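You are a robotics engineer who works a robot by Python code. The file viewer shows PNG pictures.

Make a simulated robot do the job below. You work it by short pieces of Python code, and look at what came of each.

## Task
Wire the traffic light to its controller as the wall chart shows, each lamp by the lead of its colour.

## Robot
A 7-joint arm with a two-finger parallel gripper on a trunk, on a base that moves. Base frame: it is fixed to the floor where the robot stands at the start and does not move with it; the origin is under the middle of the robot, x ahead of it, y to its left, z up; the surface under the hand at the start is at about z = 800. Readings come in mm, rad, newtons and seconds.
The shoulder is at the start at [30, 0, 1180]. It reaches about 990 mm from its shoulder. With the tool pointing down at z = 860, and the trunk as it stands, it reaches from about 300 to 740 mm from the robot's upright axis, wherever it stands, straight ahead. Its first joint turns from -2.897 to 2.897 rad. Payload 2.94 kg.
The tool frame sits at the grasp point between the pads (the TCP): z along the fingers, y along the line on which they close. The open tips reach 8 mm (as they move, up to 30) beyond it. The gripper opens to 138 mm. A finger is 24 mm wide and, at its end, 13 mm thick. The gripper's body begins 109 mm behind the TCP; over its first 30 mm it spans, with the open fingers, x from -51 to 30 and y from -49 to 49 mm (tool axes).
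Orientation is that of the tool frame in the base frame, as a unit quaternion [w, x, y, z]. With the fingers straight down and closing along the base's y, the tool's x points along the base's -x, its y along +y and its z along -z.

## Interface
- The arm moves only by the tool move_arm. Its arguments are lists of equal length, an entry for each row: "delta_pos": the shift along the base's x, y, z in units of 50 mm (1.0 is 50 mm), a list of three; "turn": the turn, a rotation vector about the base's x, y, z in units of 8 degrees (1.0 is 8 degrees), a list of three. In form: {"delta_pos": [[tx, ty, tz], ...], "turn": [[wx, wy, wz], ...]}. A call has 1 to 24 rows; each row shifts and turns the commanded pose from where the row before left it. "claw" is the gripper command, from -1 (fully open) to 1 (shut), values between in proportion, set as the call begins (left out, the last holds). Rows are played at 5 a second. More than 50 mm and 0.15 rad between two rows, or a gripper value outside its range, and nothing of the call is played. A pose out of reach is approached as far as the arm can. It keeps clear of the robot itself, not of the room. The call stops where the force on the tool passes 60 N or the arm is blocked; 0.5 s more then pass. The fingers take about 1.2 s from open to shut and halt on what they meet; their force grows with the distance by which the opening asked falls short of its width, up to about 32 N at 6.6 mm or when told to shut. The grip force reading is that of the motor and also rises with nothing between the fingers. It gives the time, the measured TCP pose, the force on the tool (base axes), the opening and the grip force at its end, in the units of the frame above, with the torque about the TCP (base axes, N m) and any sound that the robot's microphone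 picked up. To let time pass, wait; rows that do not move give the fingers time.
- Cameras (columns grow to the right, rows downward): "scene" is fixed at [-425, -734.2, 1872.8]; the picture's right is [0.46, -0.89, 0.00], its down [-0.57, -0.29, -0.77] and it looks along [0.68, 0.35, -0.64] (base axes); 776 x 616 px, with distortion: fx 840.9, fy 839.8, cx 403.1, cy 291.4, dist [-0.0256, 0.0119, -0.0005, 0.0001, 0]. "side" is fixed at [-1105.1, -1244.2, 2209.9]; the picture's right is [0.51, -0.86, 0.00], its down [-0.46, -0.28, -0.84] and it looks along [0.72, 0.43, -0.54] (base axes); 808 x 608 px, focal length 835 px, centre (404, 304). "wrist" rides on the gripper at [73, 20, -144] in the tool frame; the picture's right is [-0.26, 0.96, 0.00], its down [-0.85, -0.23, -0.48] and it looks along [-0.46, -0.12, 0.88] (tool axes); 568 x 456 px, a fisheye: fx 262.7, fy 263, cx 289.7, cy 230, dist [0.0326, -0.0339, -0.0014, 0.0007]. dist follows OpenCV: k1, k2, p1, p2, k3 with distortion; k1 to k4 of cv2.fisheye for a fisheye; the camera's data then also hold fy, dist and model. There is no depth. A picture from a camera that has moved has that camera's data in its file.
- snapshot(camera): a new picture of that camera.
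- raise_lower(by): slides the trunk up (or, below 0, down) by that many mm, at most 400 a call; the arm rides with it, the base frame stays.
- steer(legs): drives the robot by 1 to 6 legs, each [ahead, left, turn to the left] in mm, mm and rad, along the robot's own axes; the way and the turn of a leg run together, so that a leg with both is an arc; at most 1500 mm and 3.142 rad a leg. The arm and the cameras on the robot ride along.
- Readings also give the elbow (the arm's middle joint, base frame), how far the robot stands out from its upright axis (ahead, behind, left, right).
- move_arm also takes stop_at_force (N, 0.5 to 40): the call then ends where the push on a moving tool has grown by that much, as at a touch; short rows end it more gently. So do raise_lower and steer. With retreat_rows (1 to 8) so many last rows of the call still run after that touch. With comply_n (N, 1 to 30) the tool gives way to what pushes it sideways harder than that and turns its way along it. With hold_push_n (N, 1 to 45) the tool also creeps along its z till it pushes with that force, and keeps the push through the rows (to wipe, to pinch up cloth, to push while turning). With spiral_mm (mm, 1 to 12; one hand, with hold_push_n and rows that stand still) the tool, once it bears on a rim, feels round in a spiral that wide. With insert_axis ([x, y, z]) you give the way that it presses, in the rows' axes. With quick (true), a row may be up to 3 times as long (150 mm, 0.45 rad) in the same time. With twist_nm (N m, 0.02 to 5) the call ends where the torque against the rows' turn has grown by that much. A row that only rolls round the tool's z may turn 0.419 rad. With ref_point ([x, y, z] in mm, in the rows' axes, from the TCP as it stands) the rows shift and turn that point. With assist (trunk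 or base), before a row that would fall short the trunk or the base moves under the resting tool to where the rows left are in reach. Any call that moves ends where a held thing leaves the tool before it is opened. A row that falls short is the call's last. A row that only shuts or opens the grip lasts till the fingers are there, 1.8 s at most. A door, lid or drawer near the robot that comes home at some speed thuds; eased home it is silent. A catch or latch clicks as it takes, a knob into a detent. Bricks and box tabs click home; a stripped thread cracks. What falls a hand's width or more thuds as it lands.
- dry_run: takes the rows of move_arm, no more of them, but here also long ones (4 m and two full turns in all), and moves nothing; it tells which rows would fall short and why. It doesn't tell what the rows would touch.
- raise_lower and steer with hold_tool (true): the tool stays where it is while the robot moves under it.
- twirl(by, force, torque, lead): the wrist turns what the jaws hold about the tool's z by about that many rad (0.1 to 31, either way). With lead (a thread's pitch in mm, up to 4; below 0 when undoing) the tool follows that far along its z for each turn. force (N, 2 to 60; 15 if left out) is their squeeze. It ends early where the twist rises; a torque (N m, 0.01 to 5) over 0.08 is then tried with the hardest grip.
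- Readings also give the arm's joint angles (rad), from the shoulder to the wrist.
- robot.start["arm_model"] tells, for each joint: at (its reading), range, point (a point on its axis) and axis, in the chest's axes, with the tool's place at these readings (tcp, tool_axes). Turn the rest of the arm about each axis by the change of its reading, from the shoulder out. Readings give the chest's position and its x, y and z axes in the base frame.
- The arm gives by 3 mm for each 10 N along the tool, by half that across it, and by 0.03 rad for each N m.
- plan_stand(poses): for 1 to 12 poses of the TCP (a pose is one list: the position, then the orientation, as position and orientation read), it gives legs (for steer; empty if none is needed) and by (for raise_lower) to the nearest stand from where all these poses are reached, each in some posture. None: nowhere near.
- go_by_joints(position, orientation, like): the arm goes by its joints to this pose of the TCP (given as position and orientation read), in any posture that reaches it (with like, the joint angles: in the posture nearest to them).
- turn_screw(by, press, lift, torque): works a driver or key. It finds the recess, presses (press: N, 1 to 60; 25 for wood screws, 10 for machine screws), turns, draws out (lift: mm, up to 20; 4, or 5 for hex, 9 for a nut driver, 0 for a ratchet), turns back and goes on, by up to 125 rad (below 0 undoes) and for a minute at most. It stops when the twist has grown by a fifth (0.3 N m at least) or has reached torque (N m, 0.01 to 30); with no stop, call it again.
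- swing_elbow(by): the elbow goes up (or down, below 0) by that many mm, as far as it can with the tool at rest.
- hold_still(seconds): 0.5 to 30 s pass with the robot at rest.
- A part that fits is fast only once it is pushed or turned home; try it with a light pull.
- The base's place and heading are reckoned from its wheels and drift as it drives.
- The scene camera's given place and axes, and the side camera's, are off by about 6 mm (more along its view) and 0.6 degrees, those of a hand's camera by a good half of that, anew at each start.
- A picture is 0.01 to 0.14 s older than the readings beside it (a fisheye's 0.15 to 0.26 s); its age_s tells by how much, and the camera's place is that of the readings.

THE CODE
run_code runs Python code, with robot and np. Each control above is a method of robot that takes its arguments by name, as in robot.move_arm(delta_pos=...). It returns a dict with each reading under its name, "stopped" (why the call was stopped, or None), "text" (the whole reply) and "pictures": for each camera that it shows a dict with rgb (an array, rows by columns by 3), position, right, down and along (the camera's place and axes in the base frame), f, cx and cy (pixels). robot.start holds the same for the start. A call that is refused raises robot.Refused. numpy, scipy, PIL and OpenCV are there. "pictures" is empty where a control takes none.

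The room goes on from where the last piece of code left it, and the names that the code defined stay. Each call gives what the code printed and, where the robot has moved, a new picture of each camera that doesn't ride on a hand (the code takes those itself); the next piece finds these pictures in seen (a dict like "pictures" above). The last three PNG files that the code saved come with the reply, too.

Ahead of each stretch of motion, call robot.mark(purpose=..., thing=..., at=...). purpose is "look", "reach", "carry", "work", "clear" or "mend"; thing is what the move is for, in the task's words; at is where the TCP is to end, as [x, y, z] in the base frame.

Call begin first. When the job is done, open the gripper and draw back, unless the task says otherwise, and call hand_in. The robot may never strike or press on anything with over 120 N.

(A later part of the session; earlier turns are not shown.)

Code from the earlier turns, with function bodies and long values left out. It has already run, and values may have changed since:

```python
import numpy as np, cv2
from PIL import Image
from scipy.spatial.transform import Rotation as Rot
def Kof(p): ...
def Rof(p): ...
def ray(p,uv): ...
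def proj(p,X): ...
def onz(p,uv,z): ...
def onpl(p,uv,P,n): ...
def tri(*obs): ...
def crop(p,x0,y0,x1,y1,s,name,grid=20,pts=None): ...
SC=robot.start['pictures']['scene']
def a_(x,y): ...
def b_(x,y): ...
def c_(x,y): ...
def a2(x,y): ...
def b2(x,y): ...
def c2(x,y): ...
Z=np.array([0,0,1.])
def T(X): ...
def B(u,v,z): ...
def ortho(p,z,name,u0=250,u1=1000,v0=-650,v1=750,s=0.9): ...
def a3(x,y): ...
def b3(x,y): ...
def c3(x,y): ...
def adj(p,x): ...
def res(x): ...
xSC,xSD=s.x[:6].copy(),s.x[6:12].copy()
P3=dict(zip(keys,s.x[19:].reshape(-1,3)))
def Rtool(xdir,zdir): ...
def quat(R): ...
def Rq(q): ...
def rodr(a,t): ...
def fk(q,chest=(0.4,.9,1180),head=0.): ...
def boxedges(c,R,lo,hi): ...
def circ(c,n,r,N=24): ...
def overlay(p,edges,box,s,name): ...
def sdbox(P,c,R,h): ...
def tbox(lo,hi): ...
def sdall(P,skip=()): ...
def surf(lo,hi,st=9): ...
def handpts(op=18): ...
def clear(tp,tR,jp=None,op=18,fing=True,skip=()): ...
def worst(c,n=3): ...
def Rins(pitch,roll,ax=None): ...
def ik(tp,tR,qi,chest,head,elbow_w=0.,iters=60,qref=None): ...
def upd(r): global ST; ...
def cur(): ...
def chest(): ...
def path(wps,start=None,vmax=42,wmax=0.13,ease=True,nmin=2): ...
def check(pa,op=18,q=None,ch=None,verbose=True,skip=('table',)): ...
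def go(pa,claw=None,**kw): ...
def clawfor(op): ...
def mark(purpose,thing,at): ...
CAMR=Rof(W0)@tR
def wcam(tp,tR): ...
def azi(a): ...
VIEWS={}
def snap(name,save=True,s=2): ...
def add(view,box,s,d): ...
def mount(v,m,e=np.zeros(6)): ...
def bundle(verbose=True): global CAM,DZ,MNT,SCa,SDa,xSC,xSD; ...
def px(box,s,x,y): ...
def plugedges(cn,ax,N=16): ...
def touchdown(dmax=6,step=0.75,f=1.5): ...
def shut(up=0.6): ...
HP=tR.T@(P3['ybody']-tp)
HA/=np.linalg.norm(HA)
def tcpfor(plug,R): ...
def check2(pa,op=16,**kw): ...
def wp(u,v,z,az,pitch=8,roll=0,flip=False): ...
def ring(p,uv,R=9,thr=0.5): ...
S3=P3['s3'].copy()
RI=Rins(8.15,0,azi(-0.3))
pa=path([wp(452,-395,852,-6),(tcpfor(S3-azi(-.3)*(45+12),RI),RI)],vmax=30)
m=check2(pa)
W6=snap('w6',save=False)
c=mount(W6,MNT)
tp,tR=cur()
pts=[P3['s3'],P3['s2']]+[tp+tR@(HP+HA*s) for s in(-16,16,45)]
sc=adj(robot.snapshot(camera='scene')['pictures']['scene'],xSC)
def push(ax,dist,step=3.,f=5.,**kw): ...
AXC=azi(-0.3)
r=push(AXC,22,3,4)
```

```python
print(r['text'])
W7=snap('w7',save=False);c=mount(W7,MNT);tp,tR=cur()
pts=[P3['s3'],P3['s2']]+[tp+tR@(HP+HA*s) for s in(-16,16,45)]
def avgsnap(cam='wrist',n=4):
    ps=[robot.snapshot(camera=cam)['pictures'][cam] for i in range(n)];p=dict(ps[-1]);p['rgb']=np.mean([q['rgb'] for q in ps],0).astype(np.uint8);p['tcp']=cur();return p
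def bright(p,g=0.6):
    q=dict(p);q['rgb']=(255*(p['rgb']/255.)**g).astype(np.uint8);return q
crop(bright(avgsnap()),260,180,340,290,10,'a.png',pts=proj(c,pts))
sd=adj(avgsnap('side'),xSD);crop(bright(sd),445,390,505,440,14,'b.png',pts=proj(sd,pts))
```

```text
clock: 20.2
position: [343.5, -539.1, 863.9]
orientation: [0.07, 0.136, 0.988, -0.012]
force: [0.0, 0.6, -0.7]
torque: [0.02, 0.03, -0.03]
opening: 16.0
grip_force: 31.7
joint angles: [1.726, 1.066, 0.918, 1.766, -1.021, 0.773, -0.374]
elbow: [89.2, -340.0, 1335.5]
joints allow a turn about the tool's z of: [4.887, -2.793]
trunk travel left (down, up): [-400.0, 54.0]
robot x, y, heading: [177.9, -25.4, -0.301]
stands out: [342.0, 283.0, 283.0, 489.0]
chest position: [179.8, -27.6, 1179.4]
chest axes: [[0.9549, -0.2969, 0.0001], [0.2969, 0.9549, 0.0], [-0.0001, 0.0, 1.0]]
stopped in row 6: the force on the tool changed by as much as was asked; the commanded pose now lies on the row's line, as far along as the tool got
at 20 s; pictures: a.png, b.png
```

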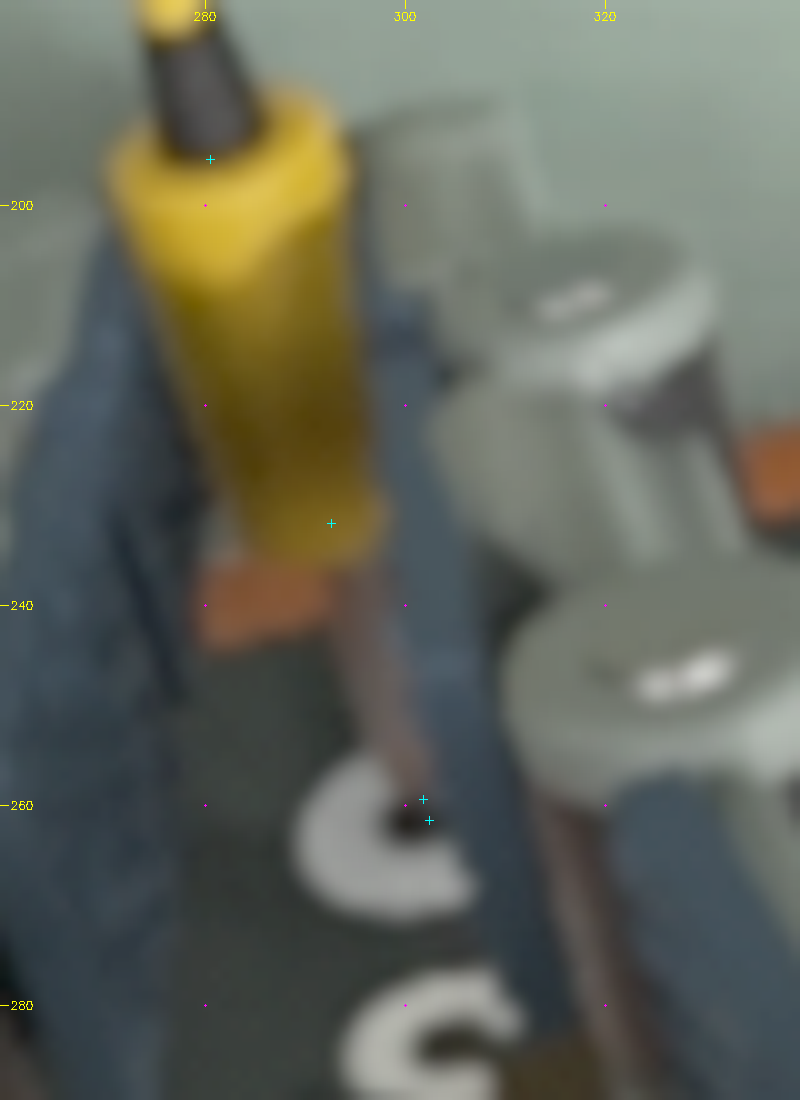

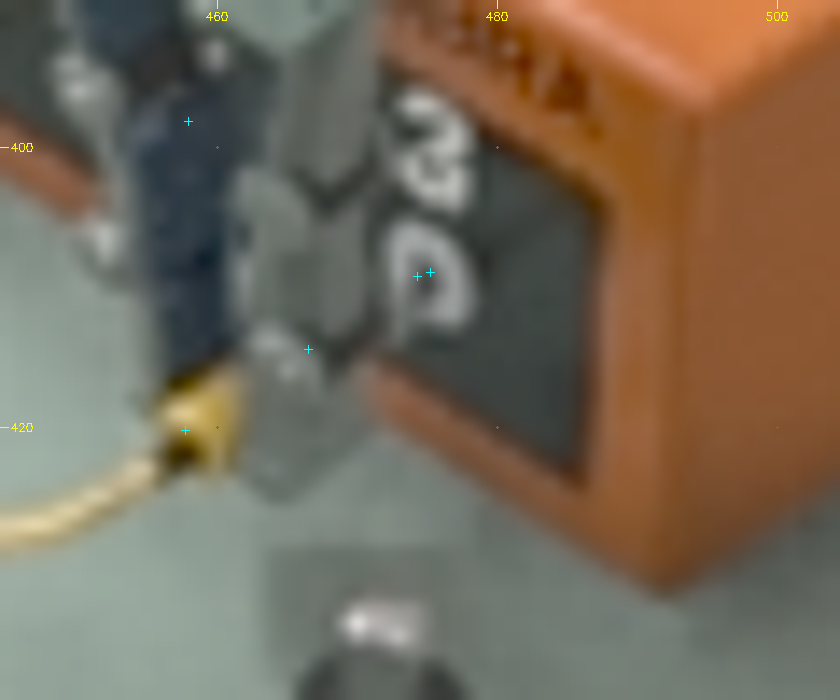

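```python
def spiral(ax,f=12,mm=4,n=2):
    r=upd(robot.move_arm(delta_pos=[[0,0,0]]*n,turn=[[0,0,0]]*n,hold_push_n=f,spiral_mm=mm,insert_axis=[float(x) for x in ax]))
    tp,tR=cur();print([l for l in r['text'].split('\n') if l.split(':')[0] not in robot.start]);print('clock',r['clock'],'tip',T(tp+tR@(HP+HA*45)),'F',T(r['force']),'Tq',r['torque'],'open',r['opening']);return r
r=spiral(AXC,12,4)
W8=snap('w8',save=False);c=mount(W8,MNT);tp,tR=cur()
pts=[P3['s3'],P3['s2']]+[tp+tR@(HP+HA*s) for s in(-16,16,45)]
crop(bright(W8),250,170,400,300,7,'a.png',pts=proj(c,pts))
```

```text
['mean force: [-6.49, 1.89, 1.71]', "joints allow a turn about the tool's z of: [4.887, -2.793]", 'the tool went since the first touch: [21.4, -6.7, 5.3]', 'stopped in row 2: it sank and bears again, or is held from two sides; the commanded pose is now the measured one']
clock 27.1 tip [ 546.9 -428.   845.4] F [-1.   0.1  0.1] Tq [-0.01, -0.02, -0.04] open 16.0
at 27 s; pictures: scene, side, a.png
```

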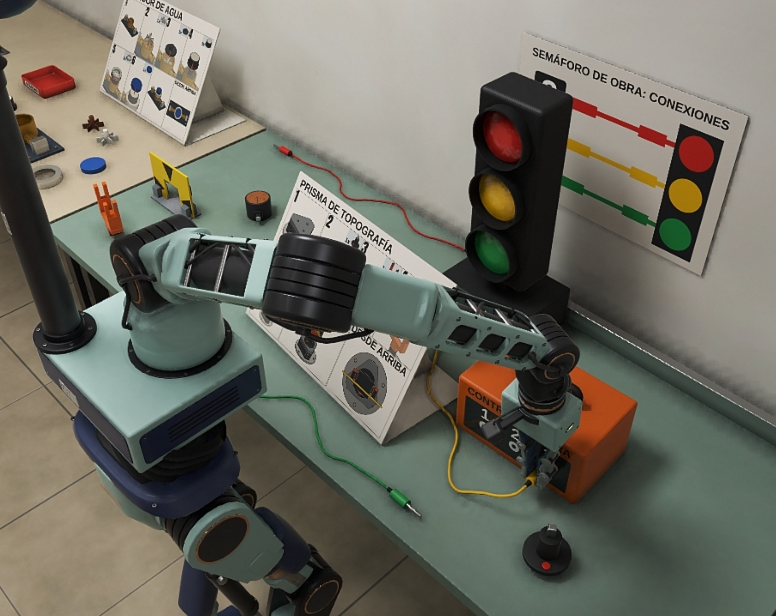

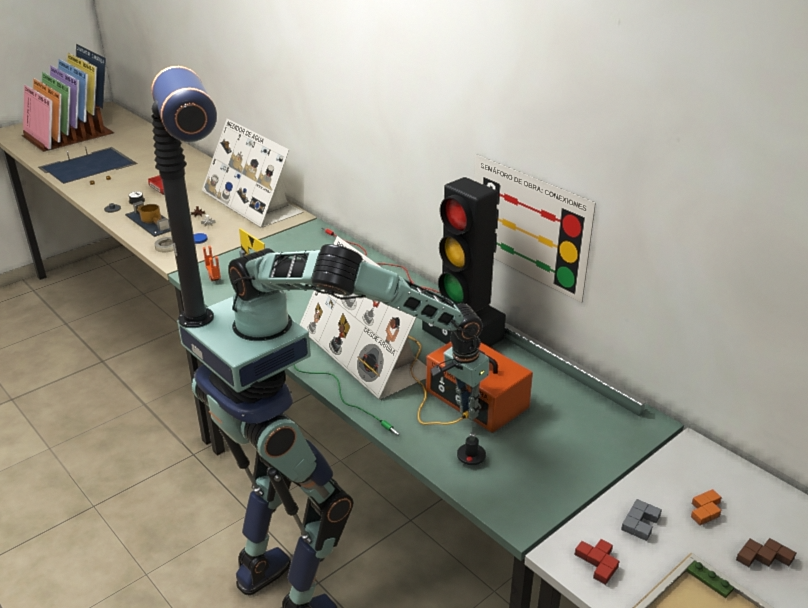

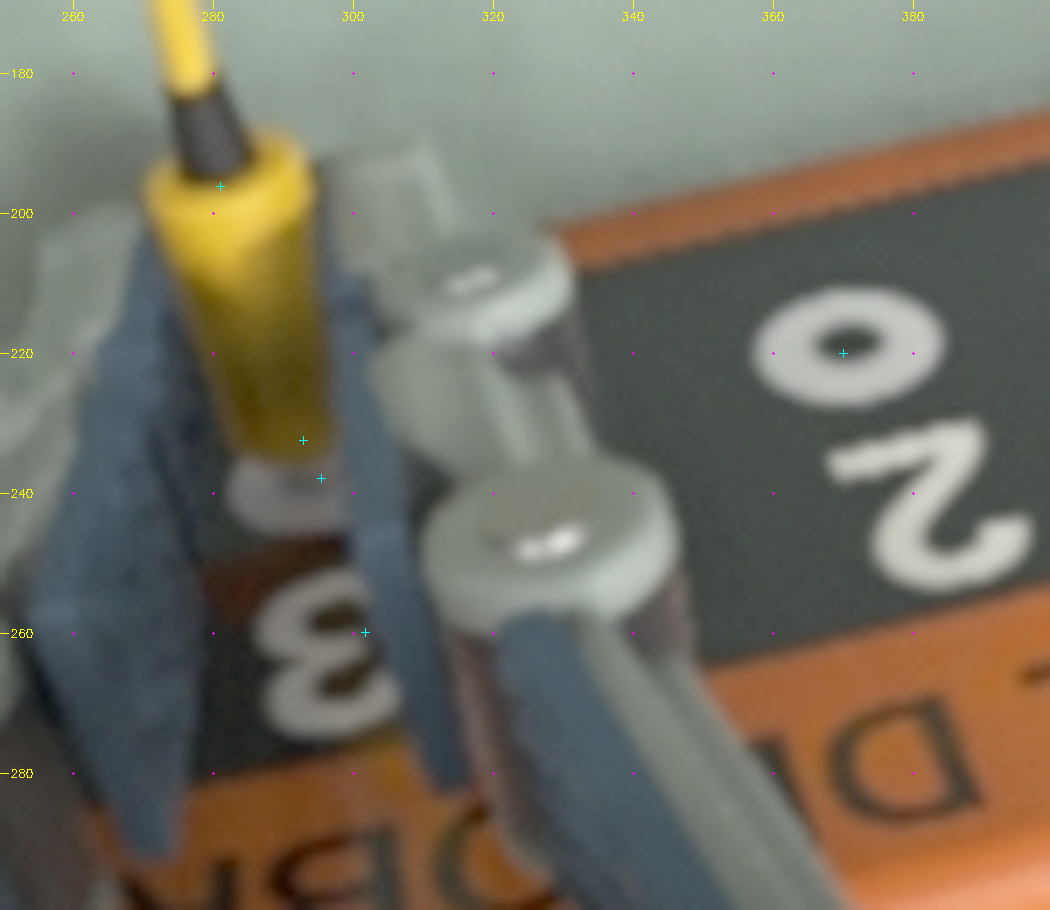

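```python
sc=adj(avgsnap('scene'),xSC)
crop(bright(sc),490,440,590,510,11,'a.png',pts=proj(sc,pts+[P3['box_bot_FR']]))
crop(bright(avgsnap(),0.45),260,180,340,260,12,'b.png',pts=proj(c,pts))
d=cv2.absdiff(sc['rgb'],SC['rgb']);Image.fromarray(np.clip(d[320:520,440:660].astype(int)*3,0,255).astype(np.uint8)).resize((880,800)).save('c.png')
print(T(HA@tR.T)*100)
```

```text
[100.    0.2  -2.3]
at 27 s; pictures: a.png, b.png, c.png
```

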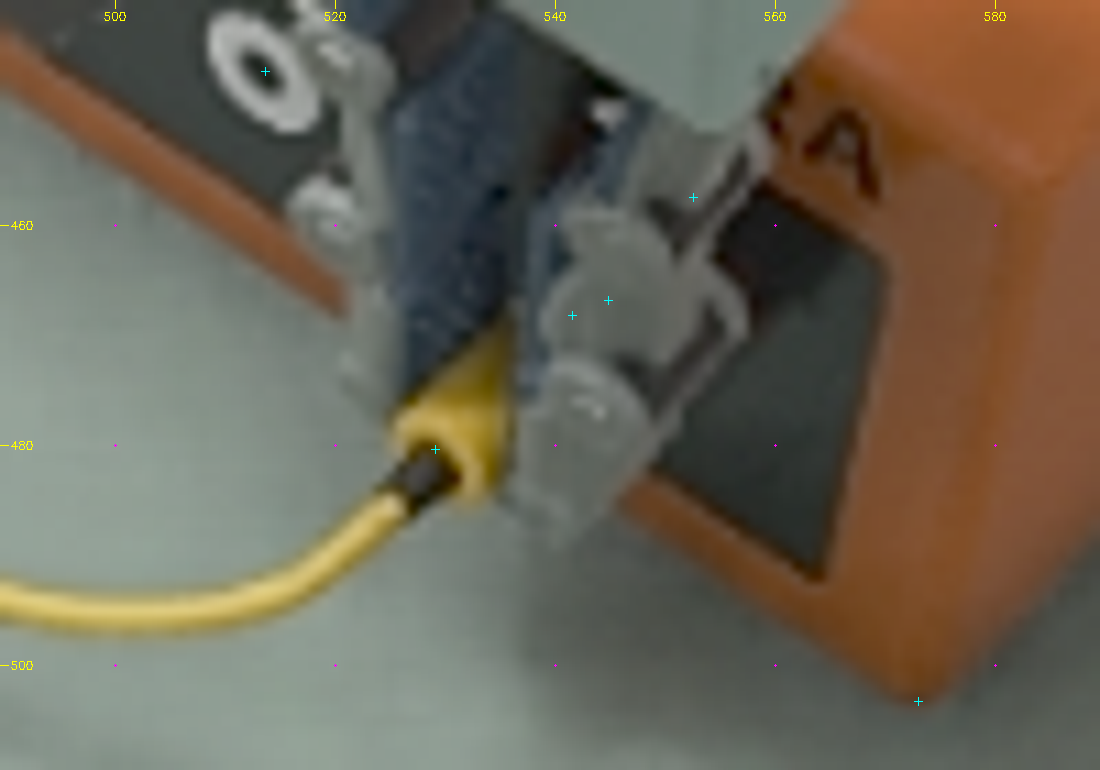

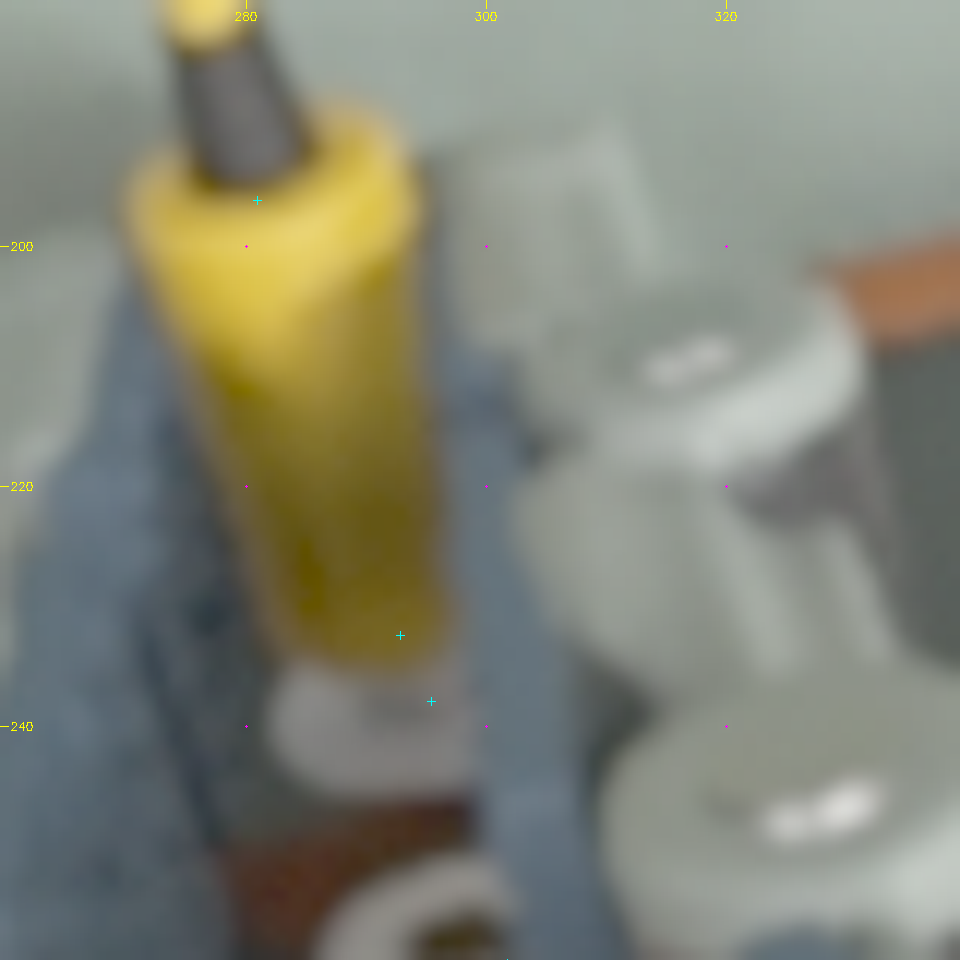

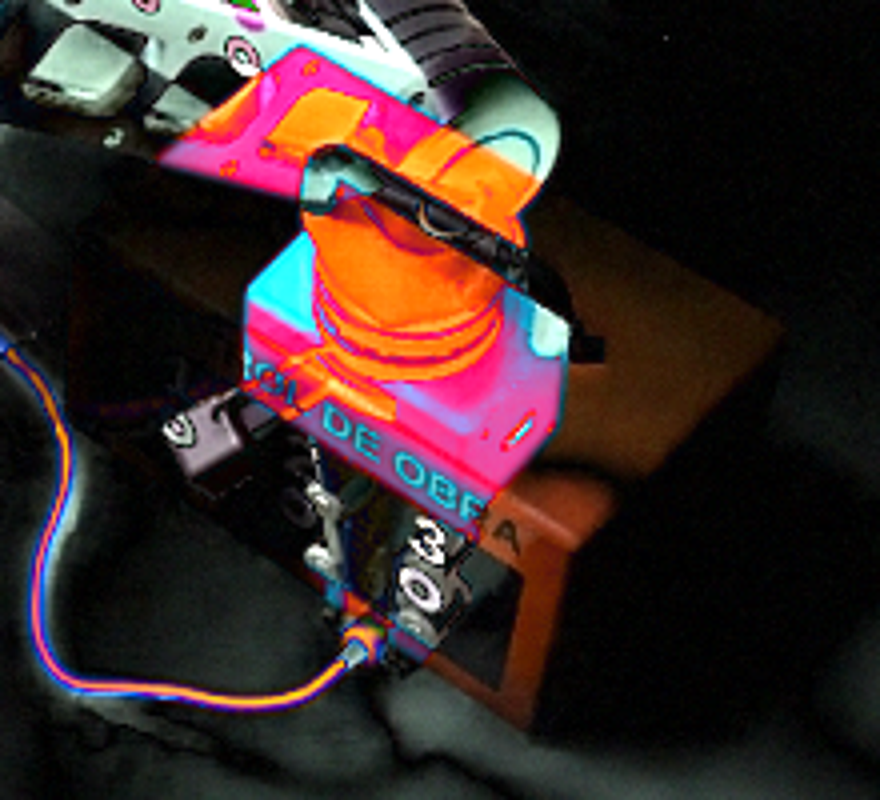

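```python
add('w8',(250,170),7,{'s2':(849,345)})
bundle(['s1','s2','s3'])
c=CAM['w8'];sc=adj(avgsnap('scene'),xSC);sc['rgb']=bright(sc)['rgb']
X,e=tri((c,px((260,180),12,268,185)),(sc,px((490,440),11,436,457)));print('rear',T(X),e,'model',T(tp+tR@(HP-16*HA)))
X2,e=tri((c,px((260,180),12,205,35)),(sc,px((490,440),11,398,503)));print('boot end',T(X2),e)
E=plugedges(tp+tR@HP,tR@HA)+circ(P3['s3'],AXC,10.5)+circ(P3['s2'],AXC,10.5)
overlay(sc,E,(500,435,570,500),14,'a.png')
cc=dict(c);cc['rgb']=bright(avgsnap(),.45)['rgb'];overlay(cc,E,(255,170,395,270),9,'b.png')
```

```text
cost 57.41357343596937 mount [ 2.4  3.  -1.2] [-0.17 -0.11  0.1 ] dz -0.9121784874988705
w0 [ 0.9 -1.4  0.1] [-0.02  0.01 -0.23]
w1 [ 0.2 -0.   0.1] [ 0.06 -0.12 -0.05]
w2 [-0.2  0.  -0.2] [0.02 0.09 0.01]
w3 [ 0.1  0.3 -0.2] [0.03 0.   0.01]
w4 [-0.  -0.3  0.2] [-0.01 -0.01 -0.01]
w5 [-0.1 -0.  -0.1] [-0.01 -0.02  0.01]
w6 [-0.1  0.4 -0.1] [0.01 0.01 0.02]
w8 [ 0.1 -0.5  0.1] [-0.   -0.   -0.02]
s1 [ 527.3 -308.3  841.1] {'SC': 0.4, 'SD': 0.7, 'w0': 0.4, 'w5': 0.4}
s2 [ 526.9 -368.2  840.8] {'SC': 0.1, 'SD': 0.1, 'w0': 0.5, 'w6': 0.5, 'w8': 0.5}
s3 [ 527.2 -428.2  841.2] {'SC': 0.1, 'SD': 0.2, 'w0': 0.0, 'w6': 0.1}
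rear [ 486.5 -428.   844.6] [0.1, 0.1] model [ 485.9 -428.1  846.9]
boot end [ 476.5 -428.9  844.7] [0.1, 0.1]
at 27 s; pictures: a.png, b.png
```

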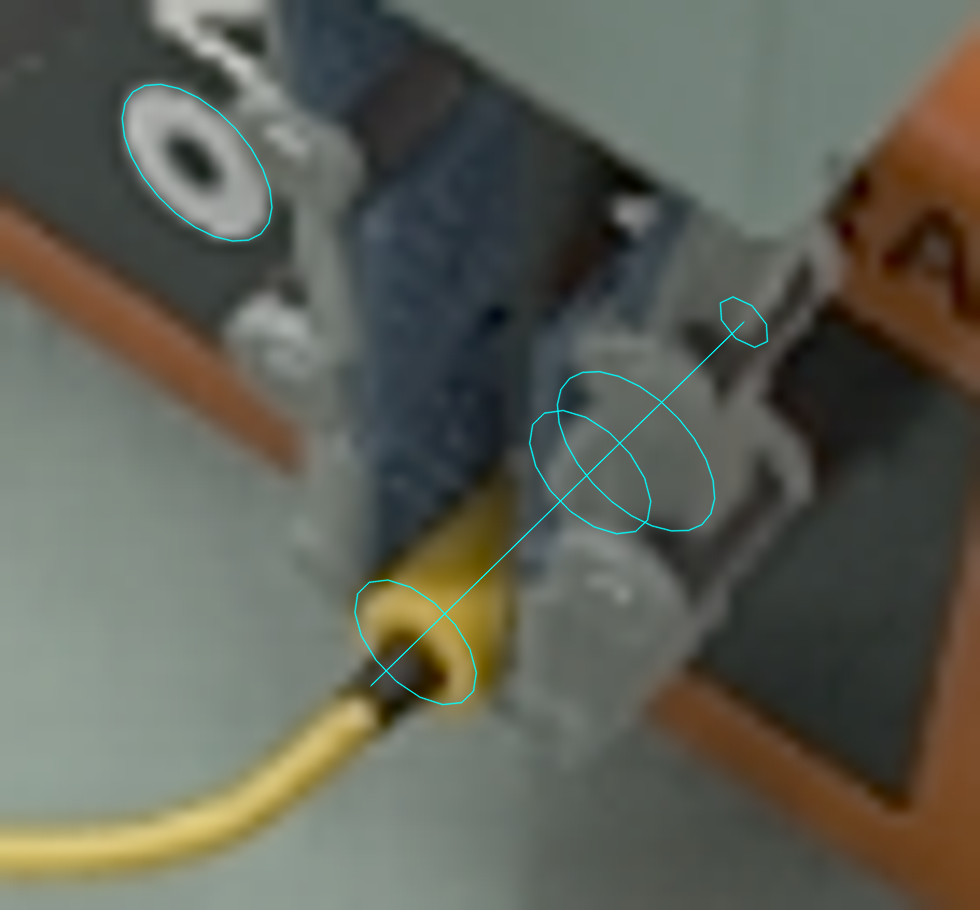

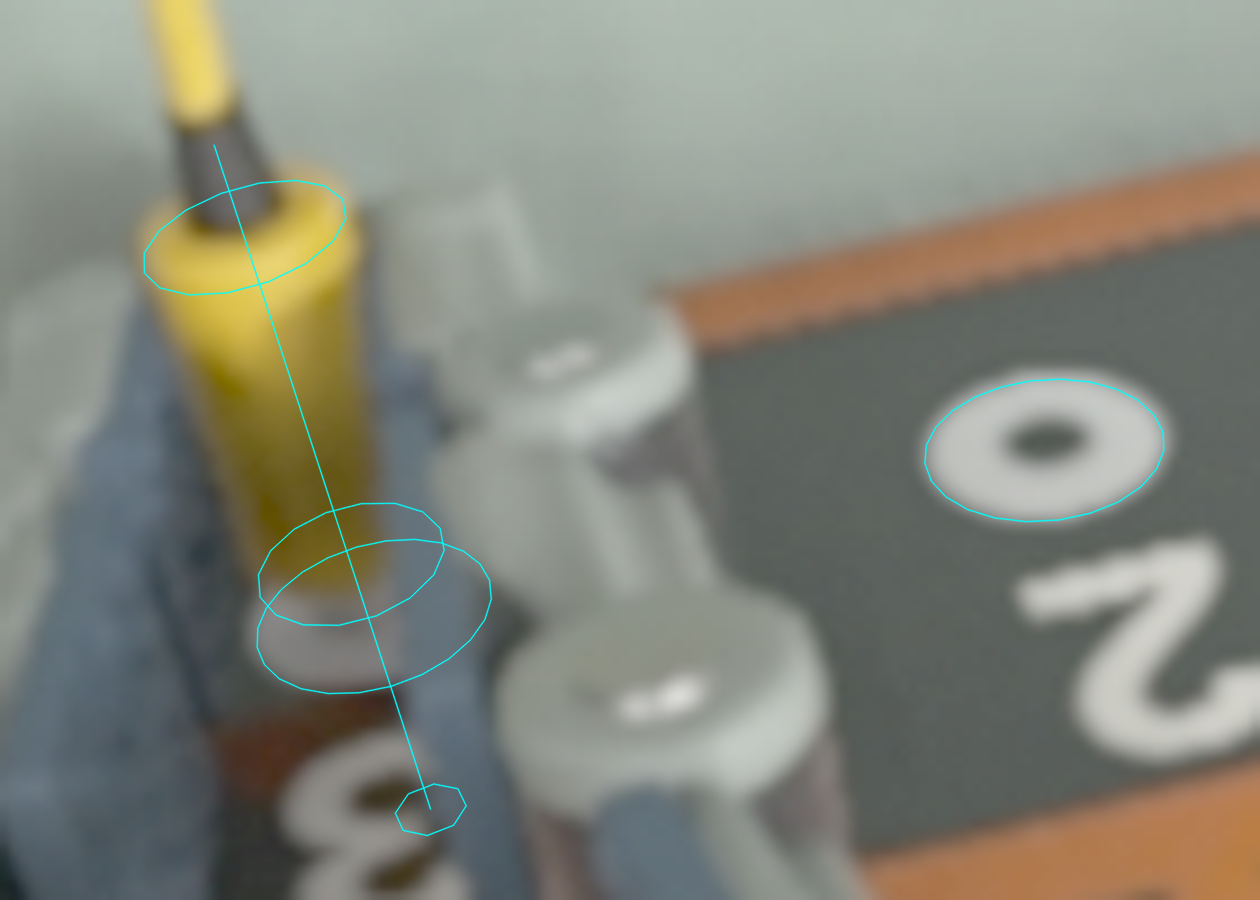

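```python
tp,tR=cur();Rl=rodr(np.cross(Z,AXC),np.radians(-3.8));Pm=P3['s3']
pa=path([(Pm+Rl@(tp-Pm),Rl@tR)],nmin=3)
mark('work','yellow lead',pa['P'][-1]+AXC*8)
r=go(pa,stop_at_force=10);print(r['torque'])
if not r['stopped']:
    r=push(AXC,13,1.3,18)
    print(r['text'])
```

```text
stopped None | T [ 495.4 -427.6  865.9] err [-1.2  0.6 -1. ] rot [ 0.   0.4 -0. ] F [ 1.  -0.5 -1.9] open 16.0 31.7 q [1.698, 1.077, 0.92, 1.735, -0.986, 0.759, -0.393] chest [179.9, -27.6, 1179.4]
["joints allow a turn about the tool's z of: [4.887, -2.793]"]
[0.08, 0.37, -0.01]
None | tip [ 552.3 -427.9  846.8] F [-12.6   0.6   1.2] Tq [0.18, 0.37, 0.06] open 16.0 []
clock: 30.3
position: [370.0, -546.9, 868.0]
orientation: [0.082, 0.134, 0.988, -0.008]
force: [-12.0, 4.0, 1.2]
torque: [0.18, 0.37, 0.06]
opening: 16.0
grip_force: 31.4
joint angles: [1.672, 1.079, 0.915, 1.712, -0.979, 0.777, -0.387]
elbow: [104.9, -346.4, 1329.8]
joints allow a turn about the tool's z of: [4.887, -2.793]
trunk travel left (down, up): [-400.0, 54.0]
robot x, y, heading: [177.9, -25.3, -0.301]
stands out: [367.0, 283.0, 283.0, 490.0]
chest position: [179.0, -27.1, 1180.3]
chest axes: [[0.9549, -0.2969, 0.0013], [0.2969, 0.9549, -0.0002], [-0.0011, 0.0006, 1.0]]
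at 30 s; pictures: scene, side
```

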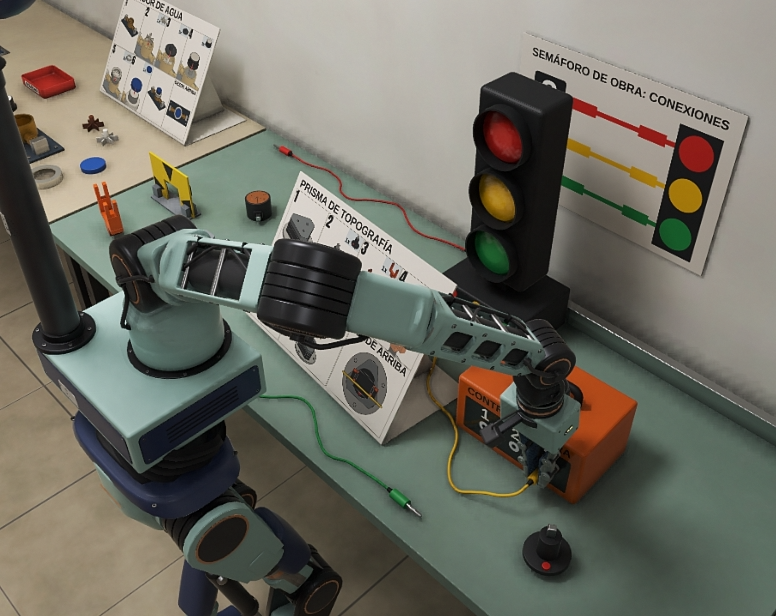

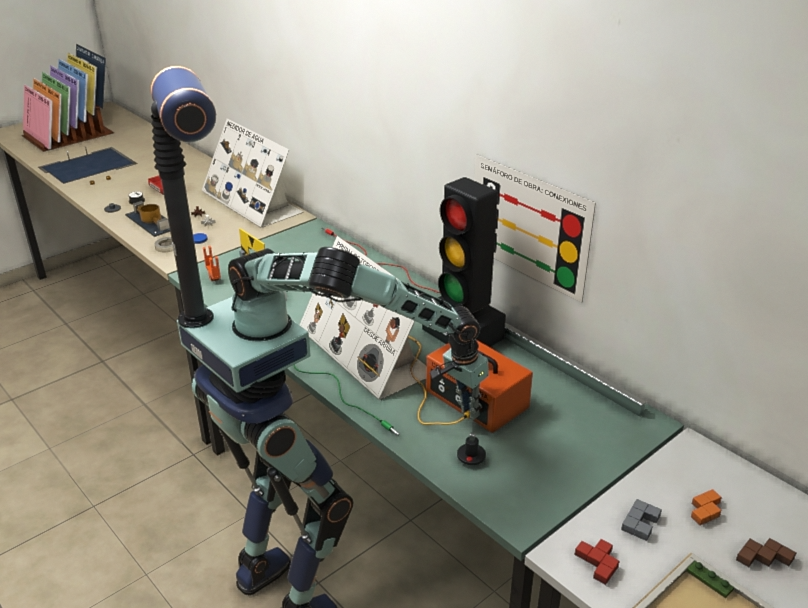

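```python
def look(name,S,AXs,wbox=(255,170,395,270),extra=(),sbox=None,cam2='scene'):
    w=avgsnap();VIEWS[name]=w;c=mount(w,MNT);tp,tR=cur()
    E=plugedges(tp+tR@HP,tR@HA)
    for s_ in (S,)+tuple(extra): E+=circ(s_,AXs,10.5)
    overlay(bright(c,.5),E,wbox,8,'b.png')
    sc=adj(avgsnap(cam2),xSC if cam2=='scene' else xSD);u=proj(sc,S).astype(int)
    overlay(bright(sc),E,sbox or (u[0]-45,u[1]-30,u[0]+25,u[1]+35),14,'a.png')
    print('tip',T(tp+tR@(HP+45*HA)),'axis',T(tR@HA)*100,'socket',T(S))
    return c,sc
c,sc=look('w9',P3['s3'],AXC,extra=(P3['s2'],))
```

```text
tip [ 552.3 -427.9  846.8] axis [100.    0.1   2.3] socket [ 527.2 -428.2  841.2]
at 30 s; pictures: b.png, a.png
```

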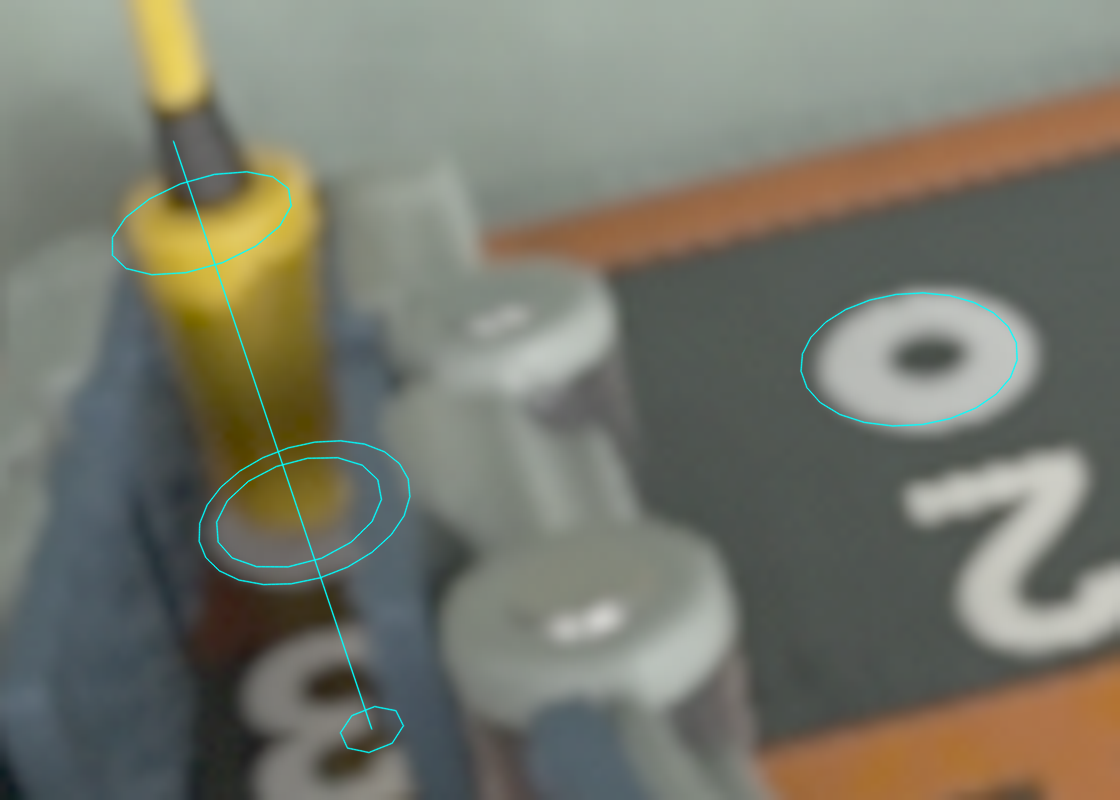

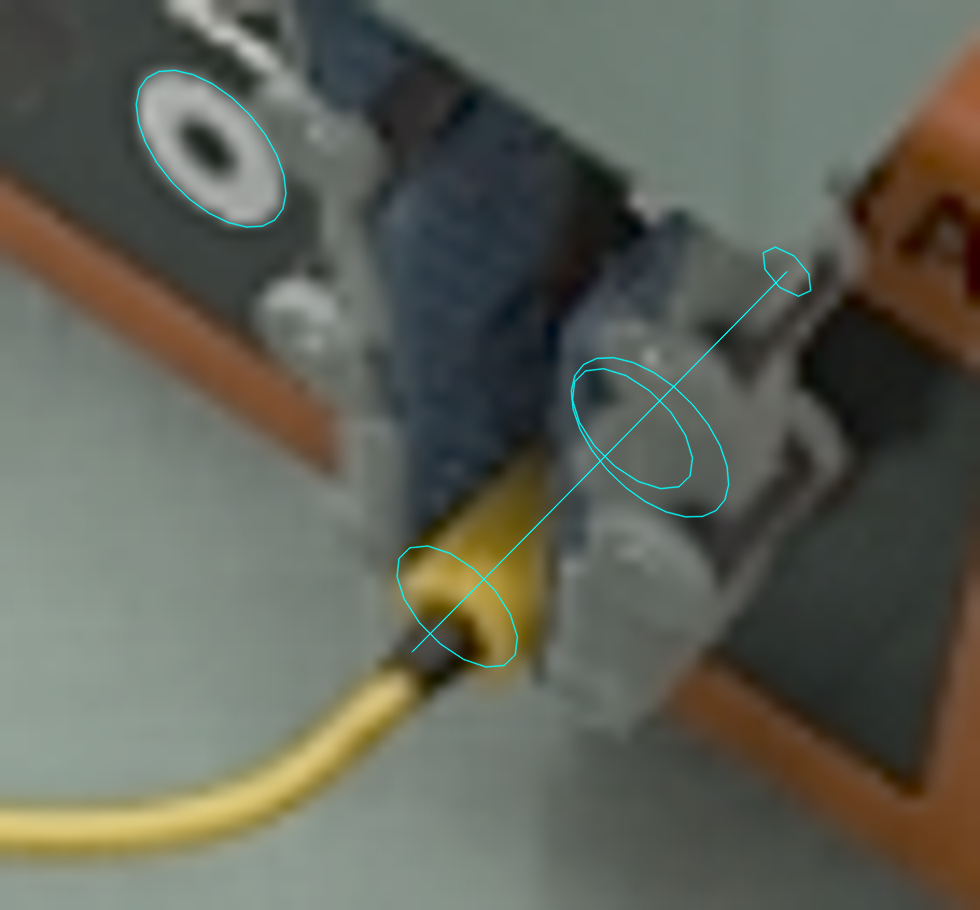

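```python
for k,v in VIEWS.items():
    tp,tR=v['tcp'];print(k,tR.T@(np.array(v['position'])-tp),np.array2string(np.degrees(Rot.from_matrix((Rof(v)@tR)@CAMR.T).as_rotvec()),precision=2))
c5=CAM['w5']
for nm,u in (('rear',(409,116)),('front',(246,234)),('tip',(111,345))): print(nm,T(onz(c5,px((190,40),5,*u),807)))
r=push(AXC,5,1,9)
print(r['text'])
```

```text
w0 [  72.2   18.1 -143.8] [0. 0. 0.]
w1 [  72.5   19.9 -144.1] [-0.02  0.    0.19]
w2 [  72.3   19.8 -145.1] [-0.06 -0.16 -0.  ]
w3 [  72.6   19.  -144.4] [0.01 0.02 0.21]
w4 [  71.9   18.3 -146.2] [-0.07 -0.01  0.06]
w5 [  71.7   19.8 -145.7] [-0.18  0.26  0.07]
w6 [  73.3   19.7 -144.8] [-0.12  0.    0.17]
w7 [  72.4   19.2 -144.1] [-0.01  0.09 -0.02]
w8 [  73.2   19.1 -145.2] [-0.09  0.04  0.19]
w9 [  73.2   20.6 -144.9] [-0.12  0.2  -0.01]
rear [ 351.9 -271.2  807. ]
front [ 350.4 -303.8  807. ]
tip [ 349.4 -333.5  807. ]
None | tip [ 554.3 -428.5  846.6] F [-17.3   3.1   2. ] Tq [0.18, 0.42, 0.11] open 16.0 ['heard: snap']
clock: 31.5
position: [371.9, -547.9, 868.0]
orientation: [0.08, 0.135, 0.988, -0.008]
force: [-15.8, 7.6, 2.0]
torque: [0.18, 0.42, 0.11]
opening: 16.0
grip_force: 31.9
joint angles: [1.662, 1.082, 0.913, 1.703, -0.976, 0.784, -0.386]
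elbow: [105.7, -351.0, 1326.7]
joints allow a turn about the tool's z of: [4.887, -2.793]
trunk travel left (down, up): [-400.0, 54.0]
robot x, y, heading: [177.8, -25.3, -0.301]
stands out: [370.0, 283.0, 283.0, 491.0]
chest position: [178.6, -26.8, 1180.3]
chest axes: [[0.9548, -0.2971, 0.0018], [0.2971, 0.9549, -0.0004], [-0.0016, 0.0009, 1.0]]
heard: snap
at 32 s; pictures: scene, side
```

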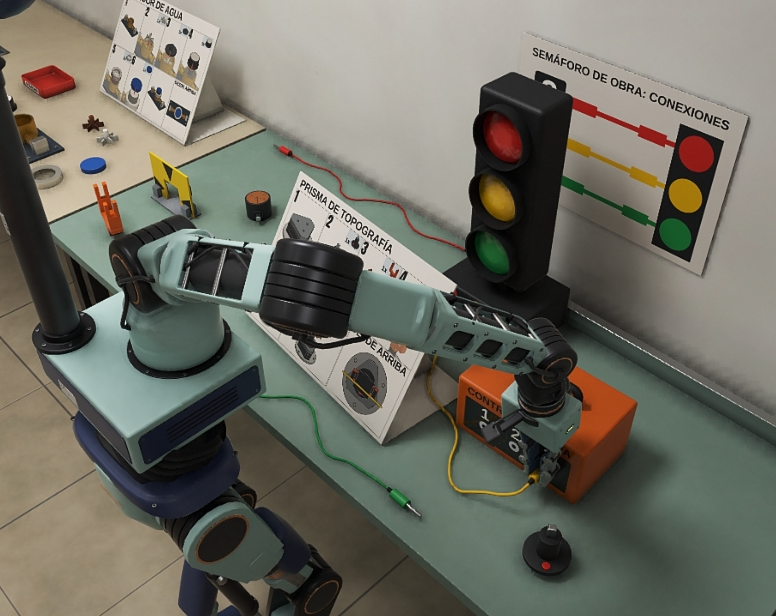

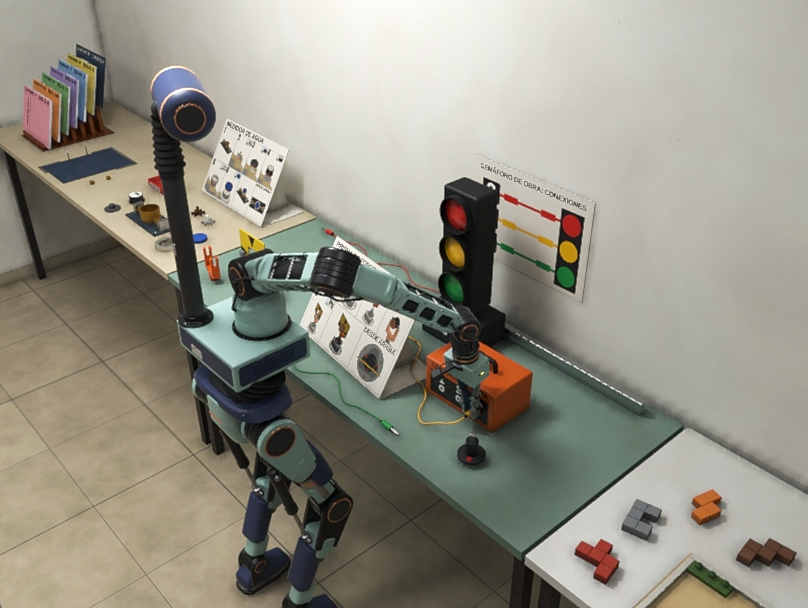

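```python
def shift(d,n=3,claw=None,hold=2,**kw):
    a=dict(delta_pos=[(np.array(d)/n/50).tolist()]*n+[[0,0,0]]*hold,turn=[[0,0,0]]*(n+hold),**kw)
    if claw is not None:a['claw']=claw
    r=upd(robot.move_arm(**a));tp,tR=cur()
    print(r['stopped'],'| tcp',T(tp),'tip',T(tp+tR@(HP+HA*45)),'F',T(r['force']),[l for l in r['text'].split('\n') if l.startswith(('heard','mean'))],'open',r['opening']);return r
mark('work','yellow lead',cur()[0]-AXC*3)
r=shift(-AXC*12,4)
```

```text
None | tcp [ 504.5 -428.5  867.6] tip [ 554.2 -428.4  846.7] F [-1.  -0.6 -0.4] ['mean force: [-0.32, -0.34, -0.54]'] open 16.0
at 33 s; pictures: scene, side
```

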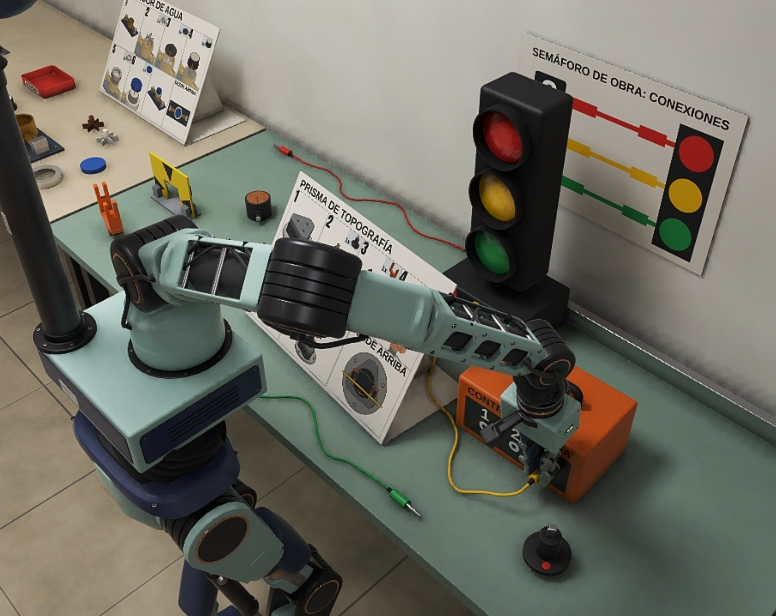

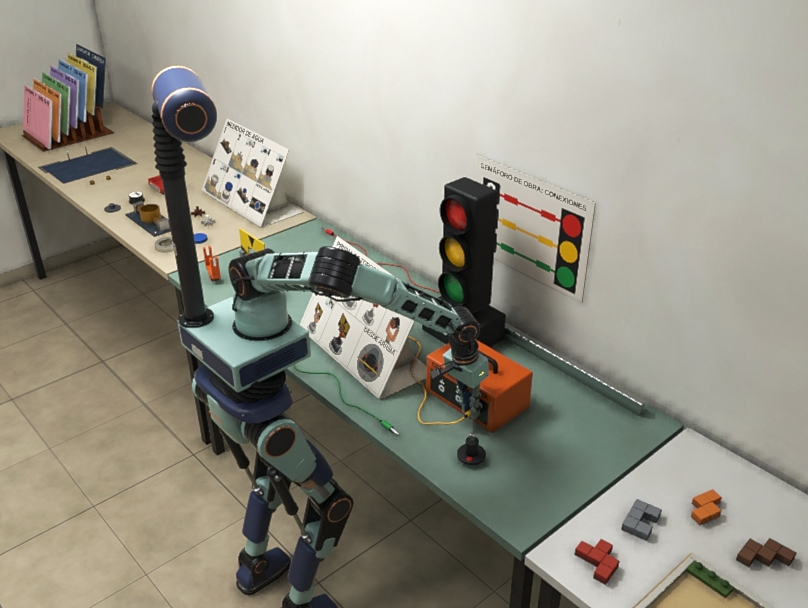

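```python
r=shift(-AXC*3,2)
```

```text
None | tcp [ 504.1 -428.6  866.9] tip [ 554.1 -428.4  846.8] F [ 5.2 -0.4 -1.1] ['mean force: [4.83, -1.27, -1.21]'] open 16.0
at 34 s; pictures: scene, side
```

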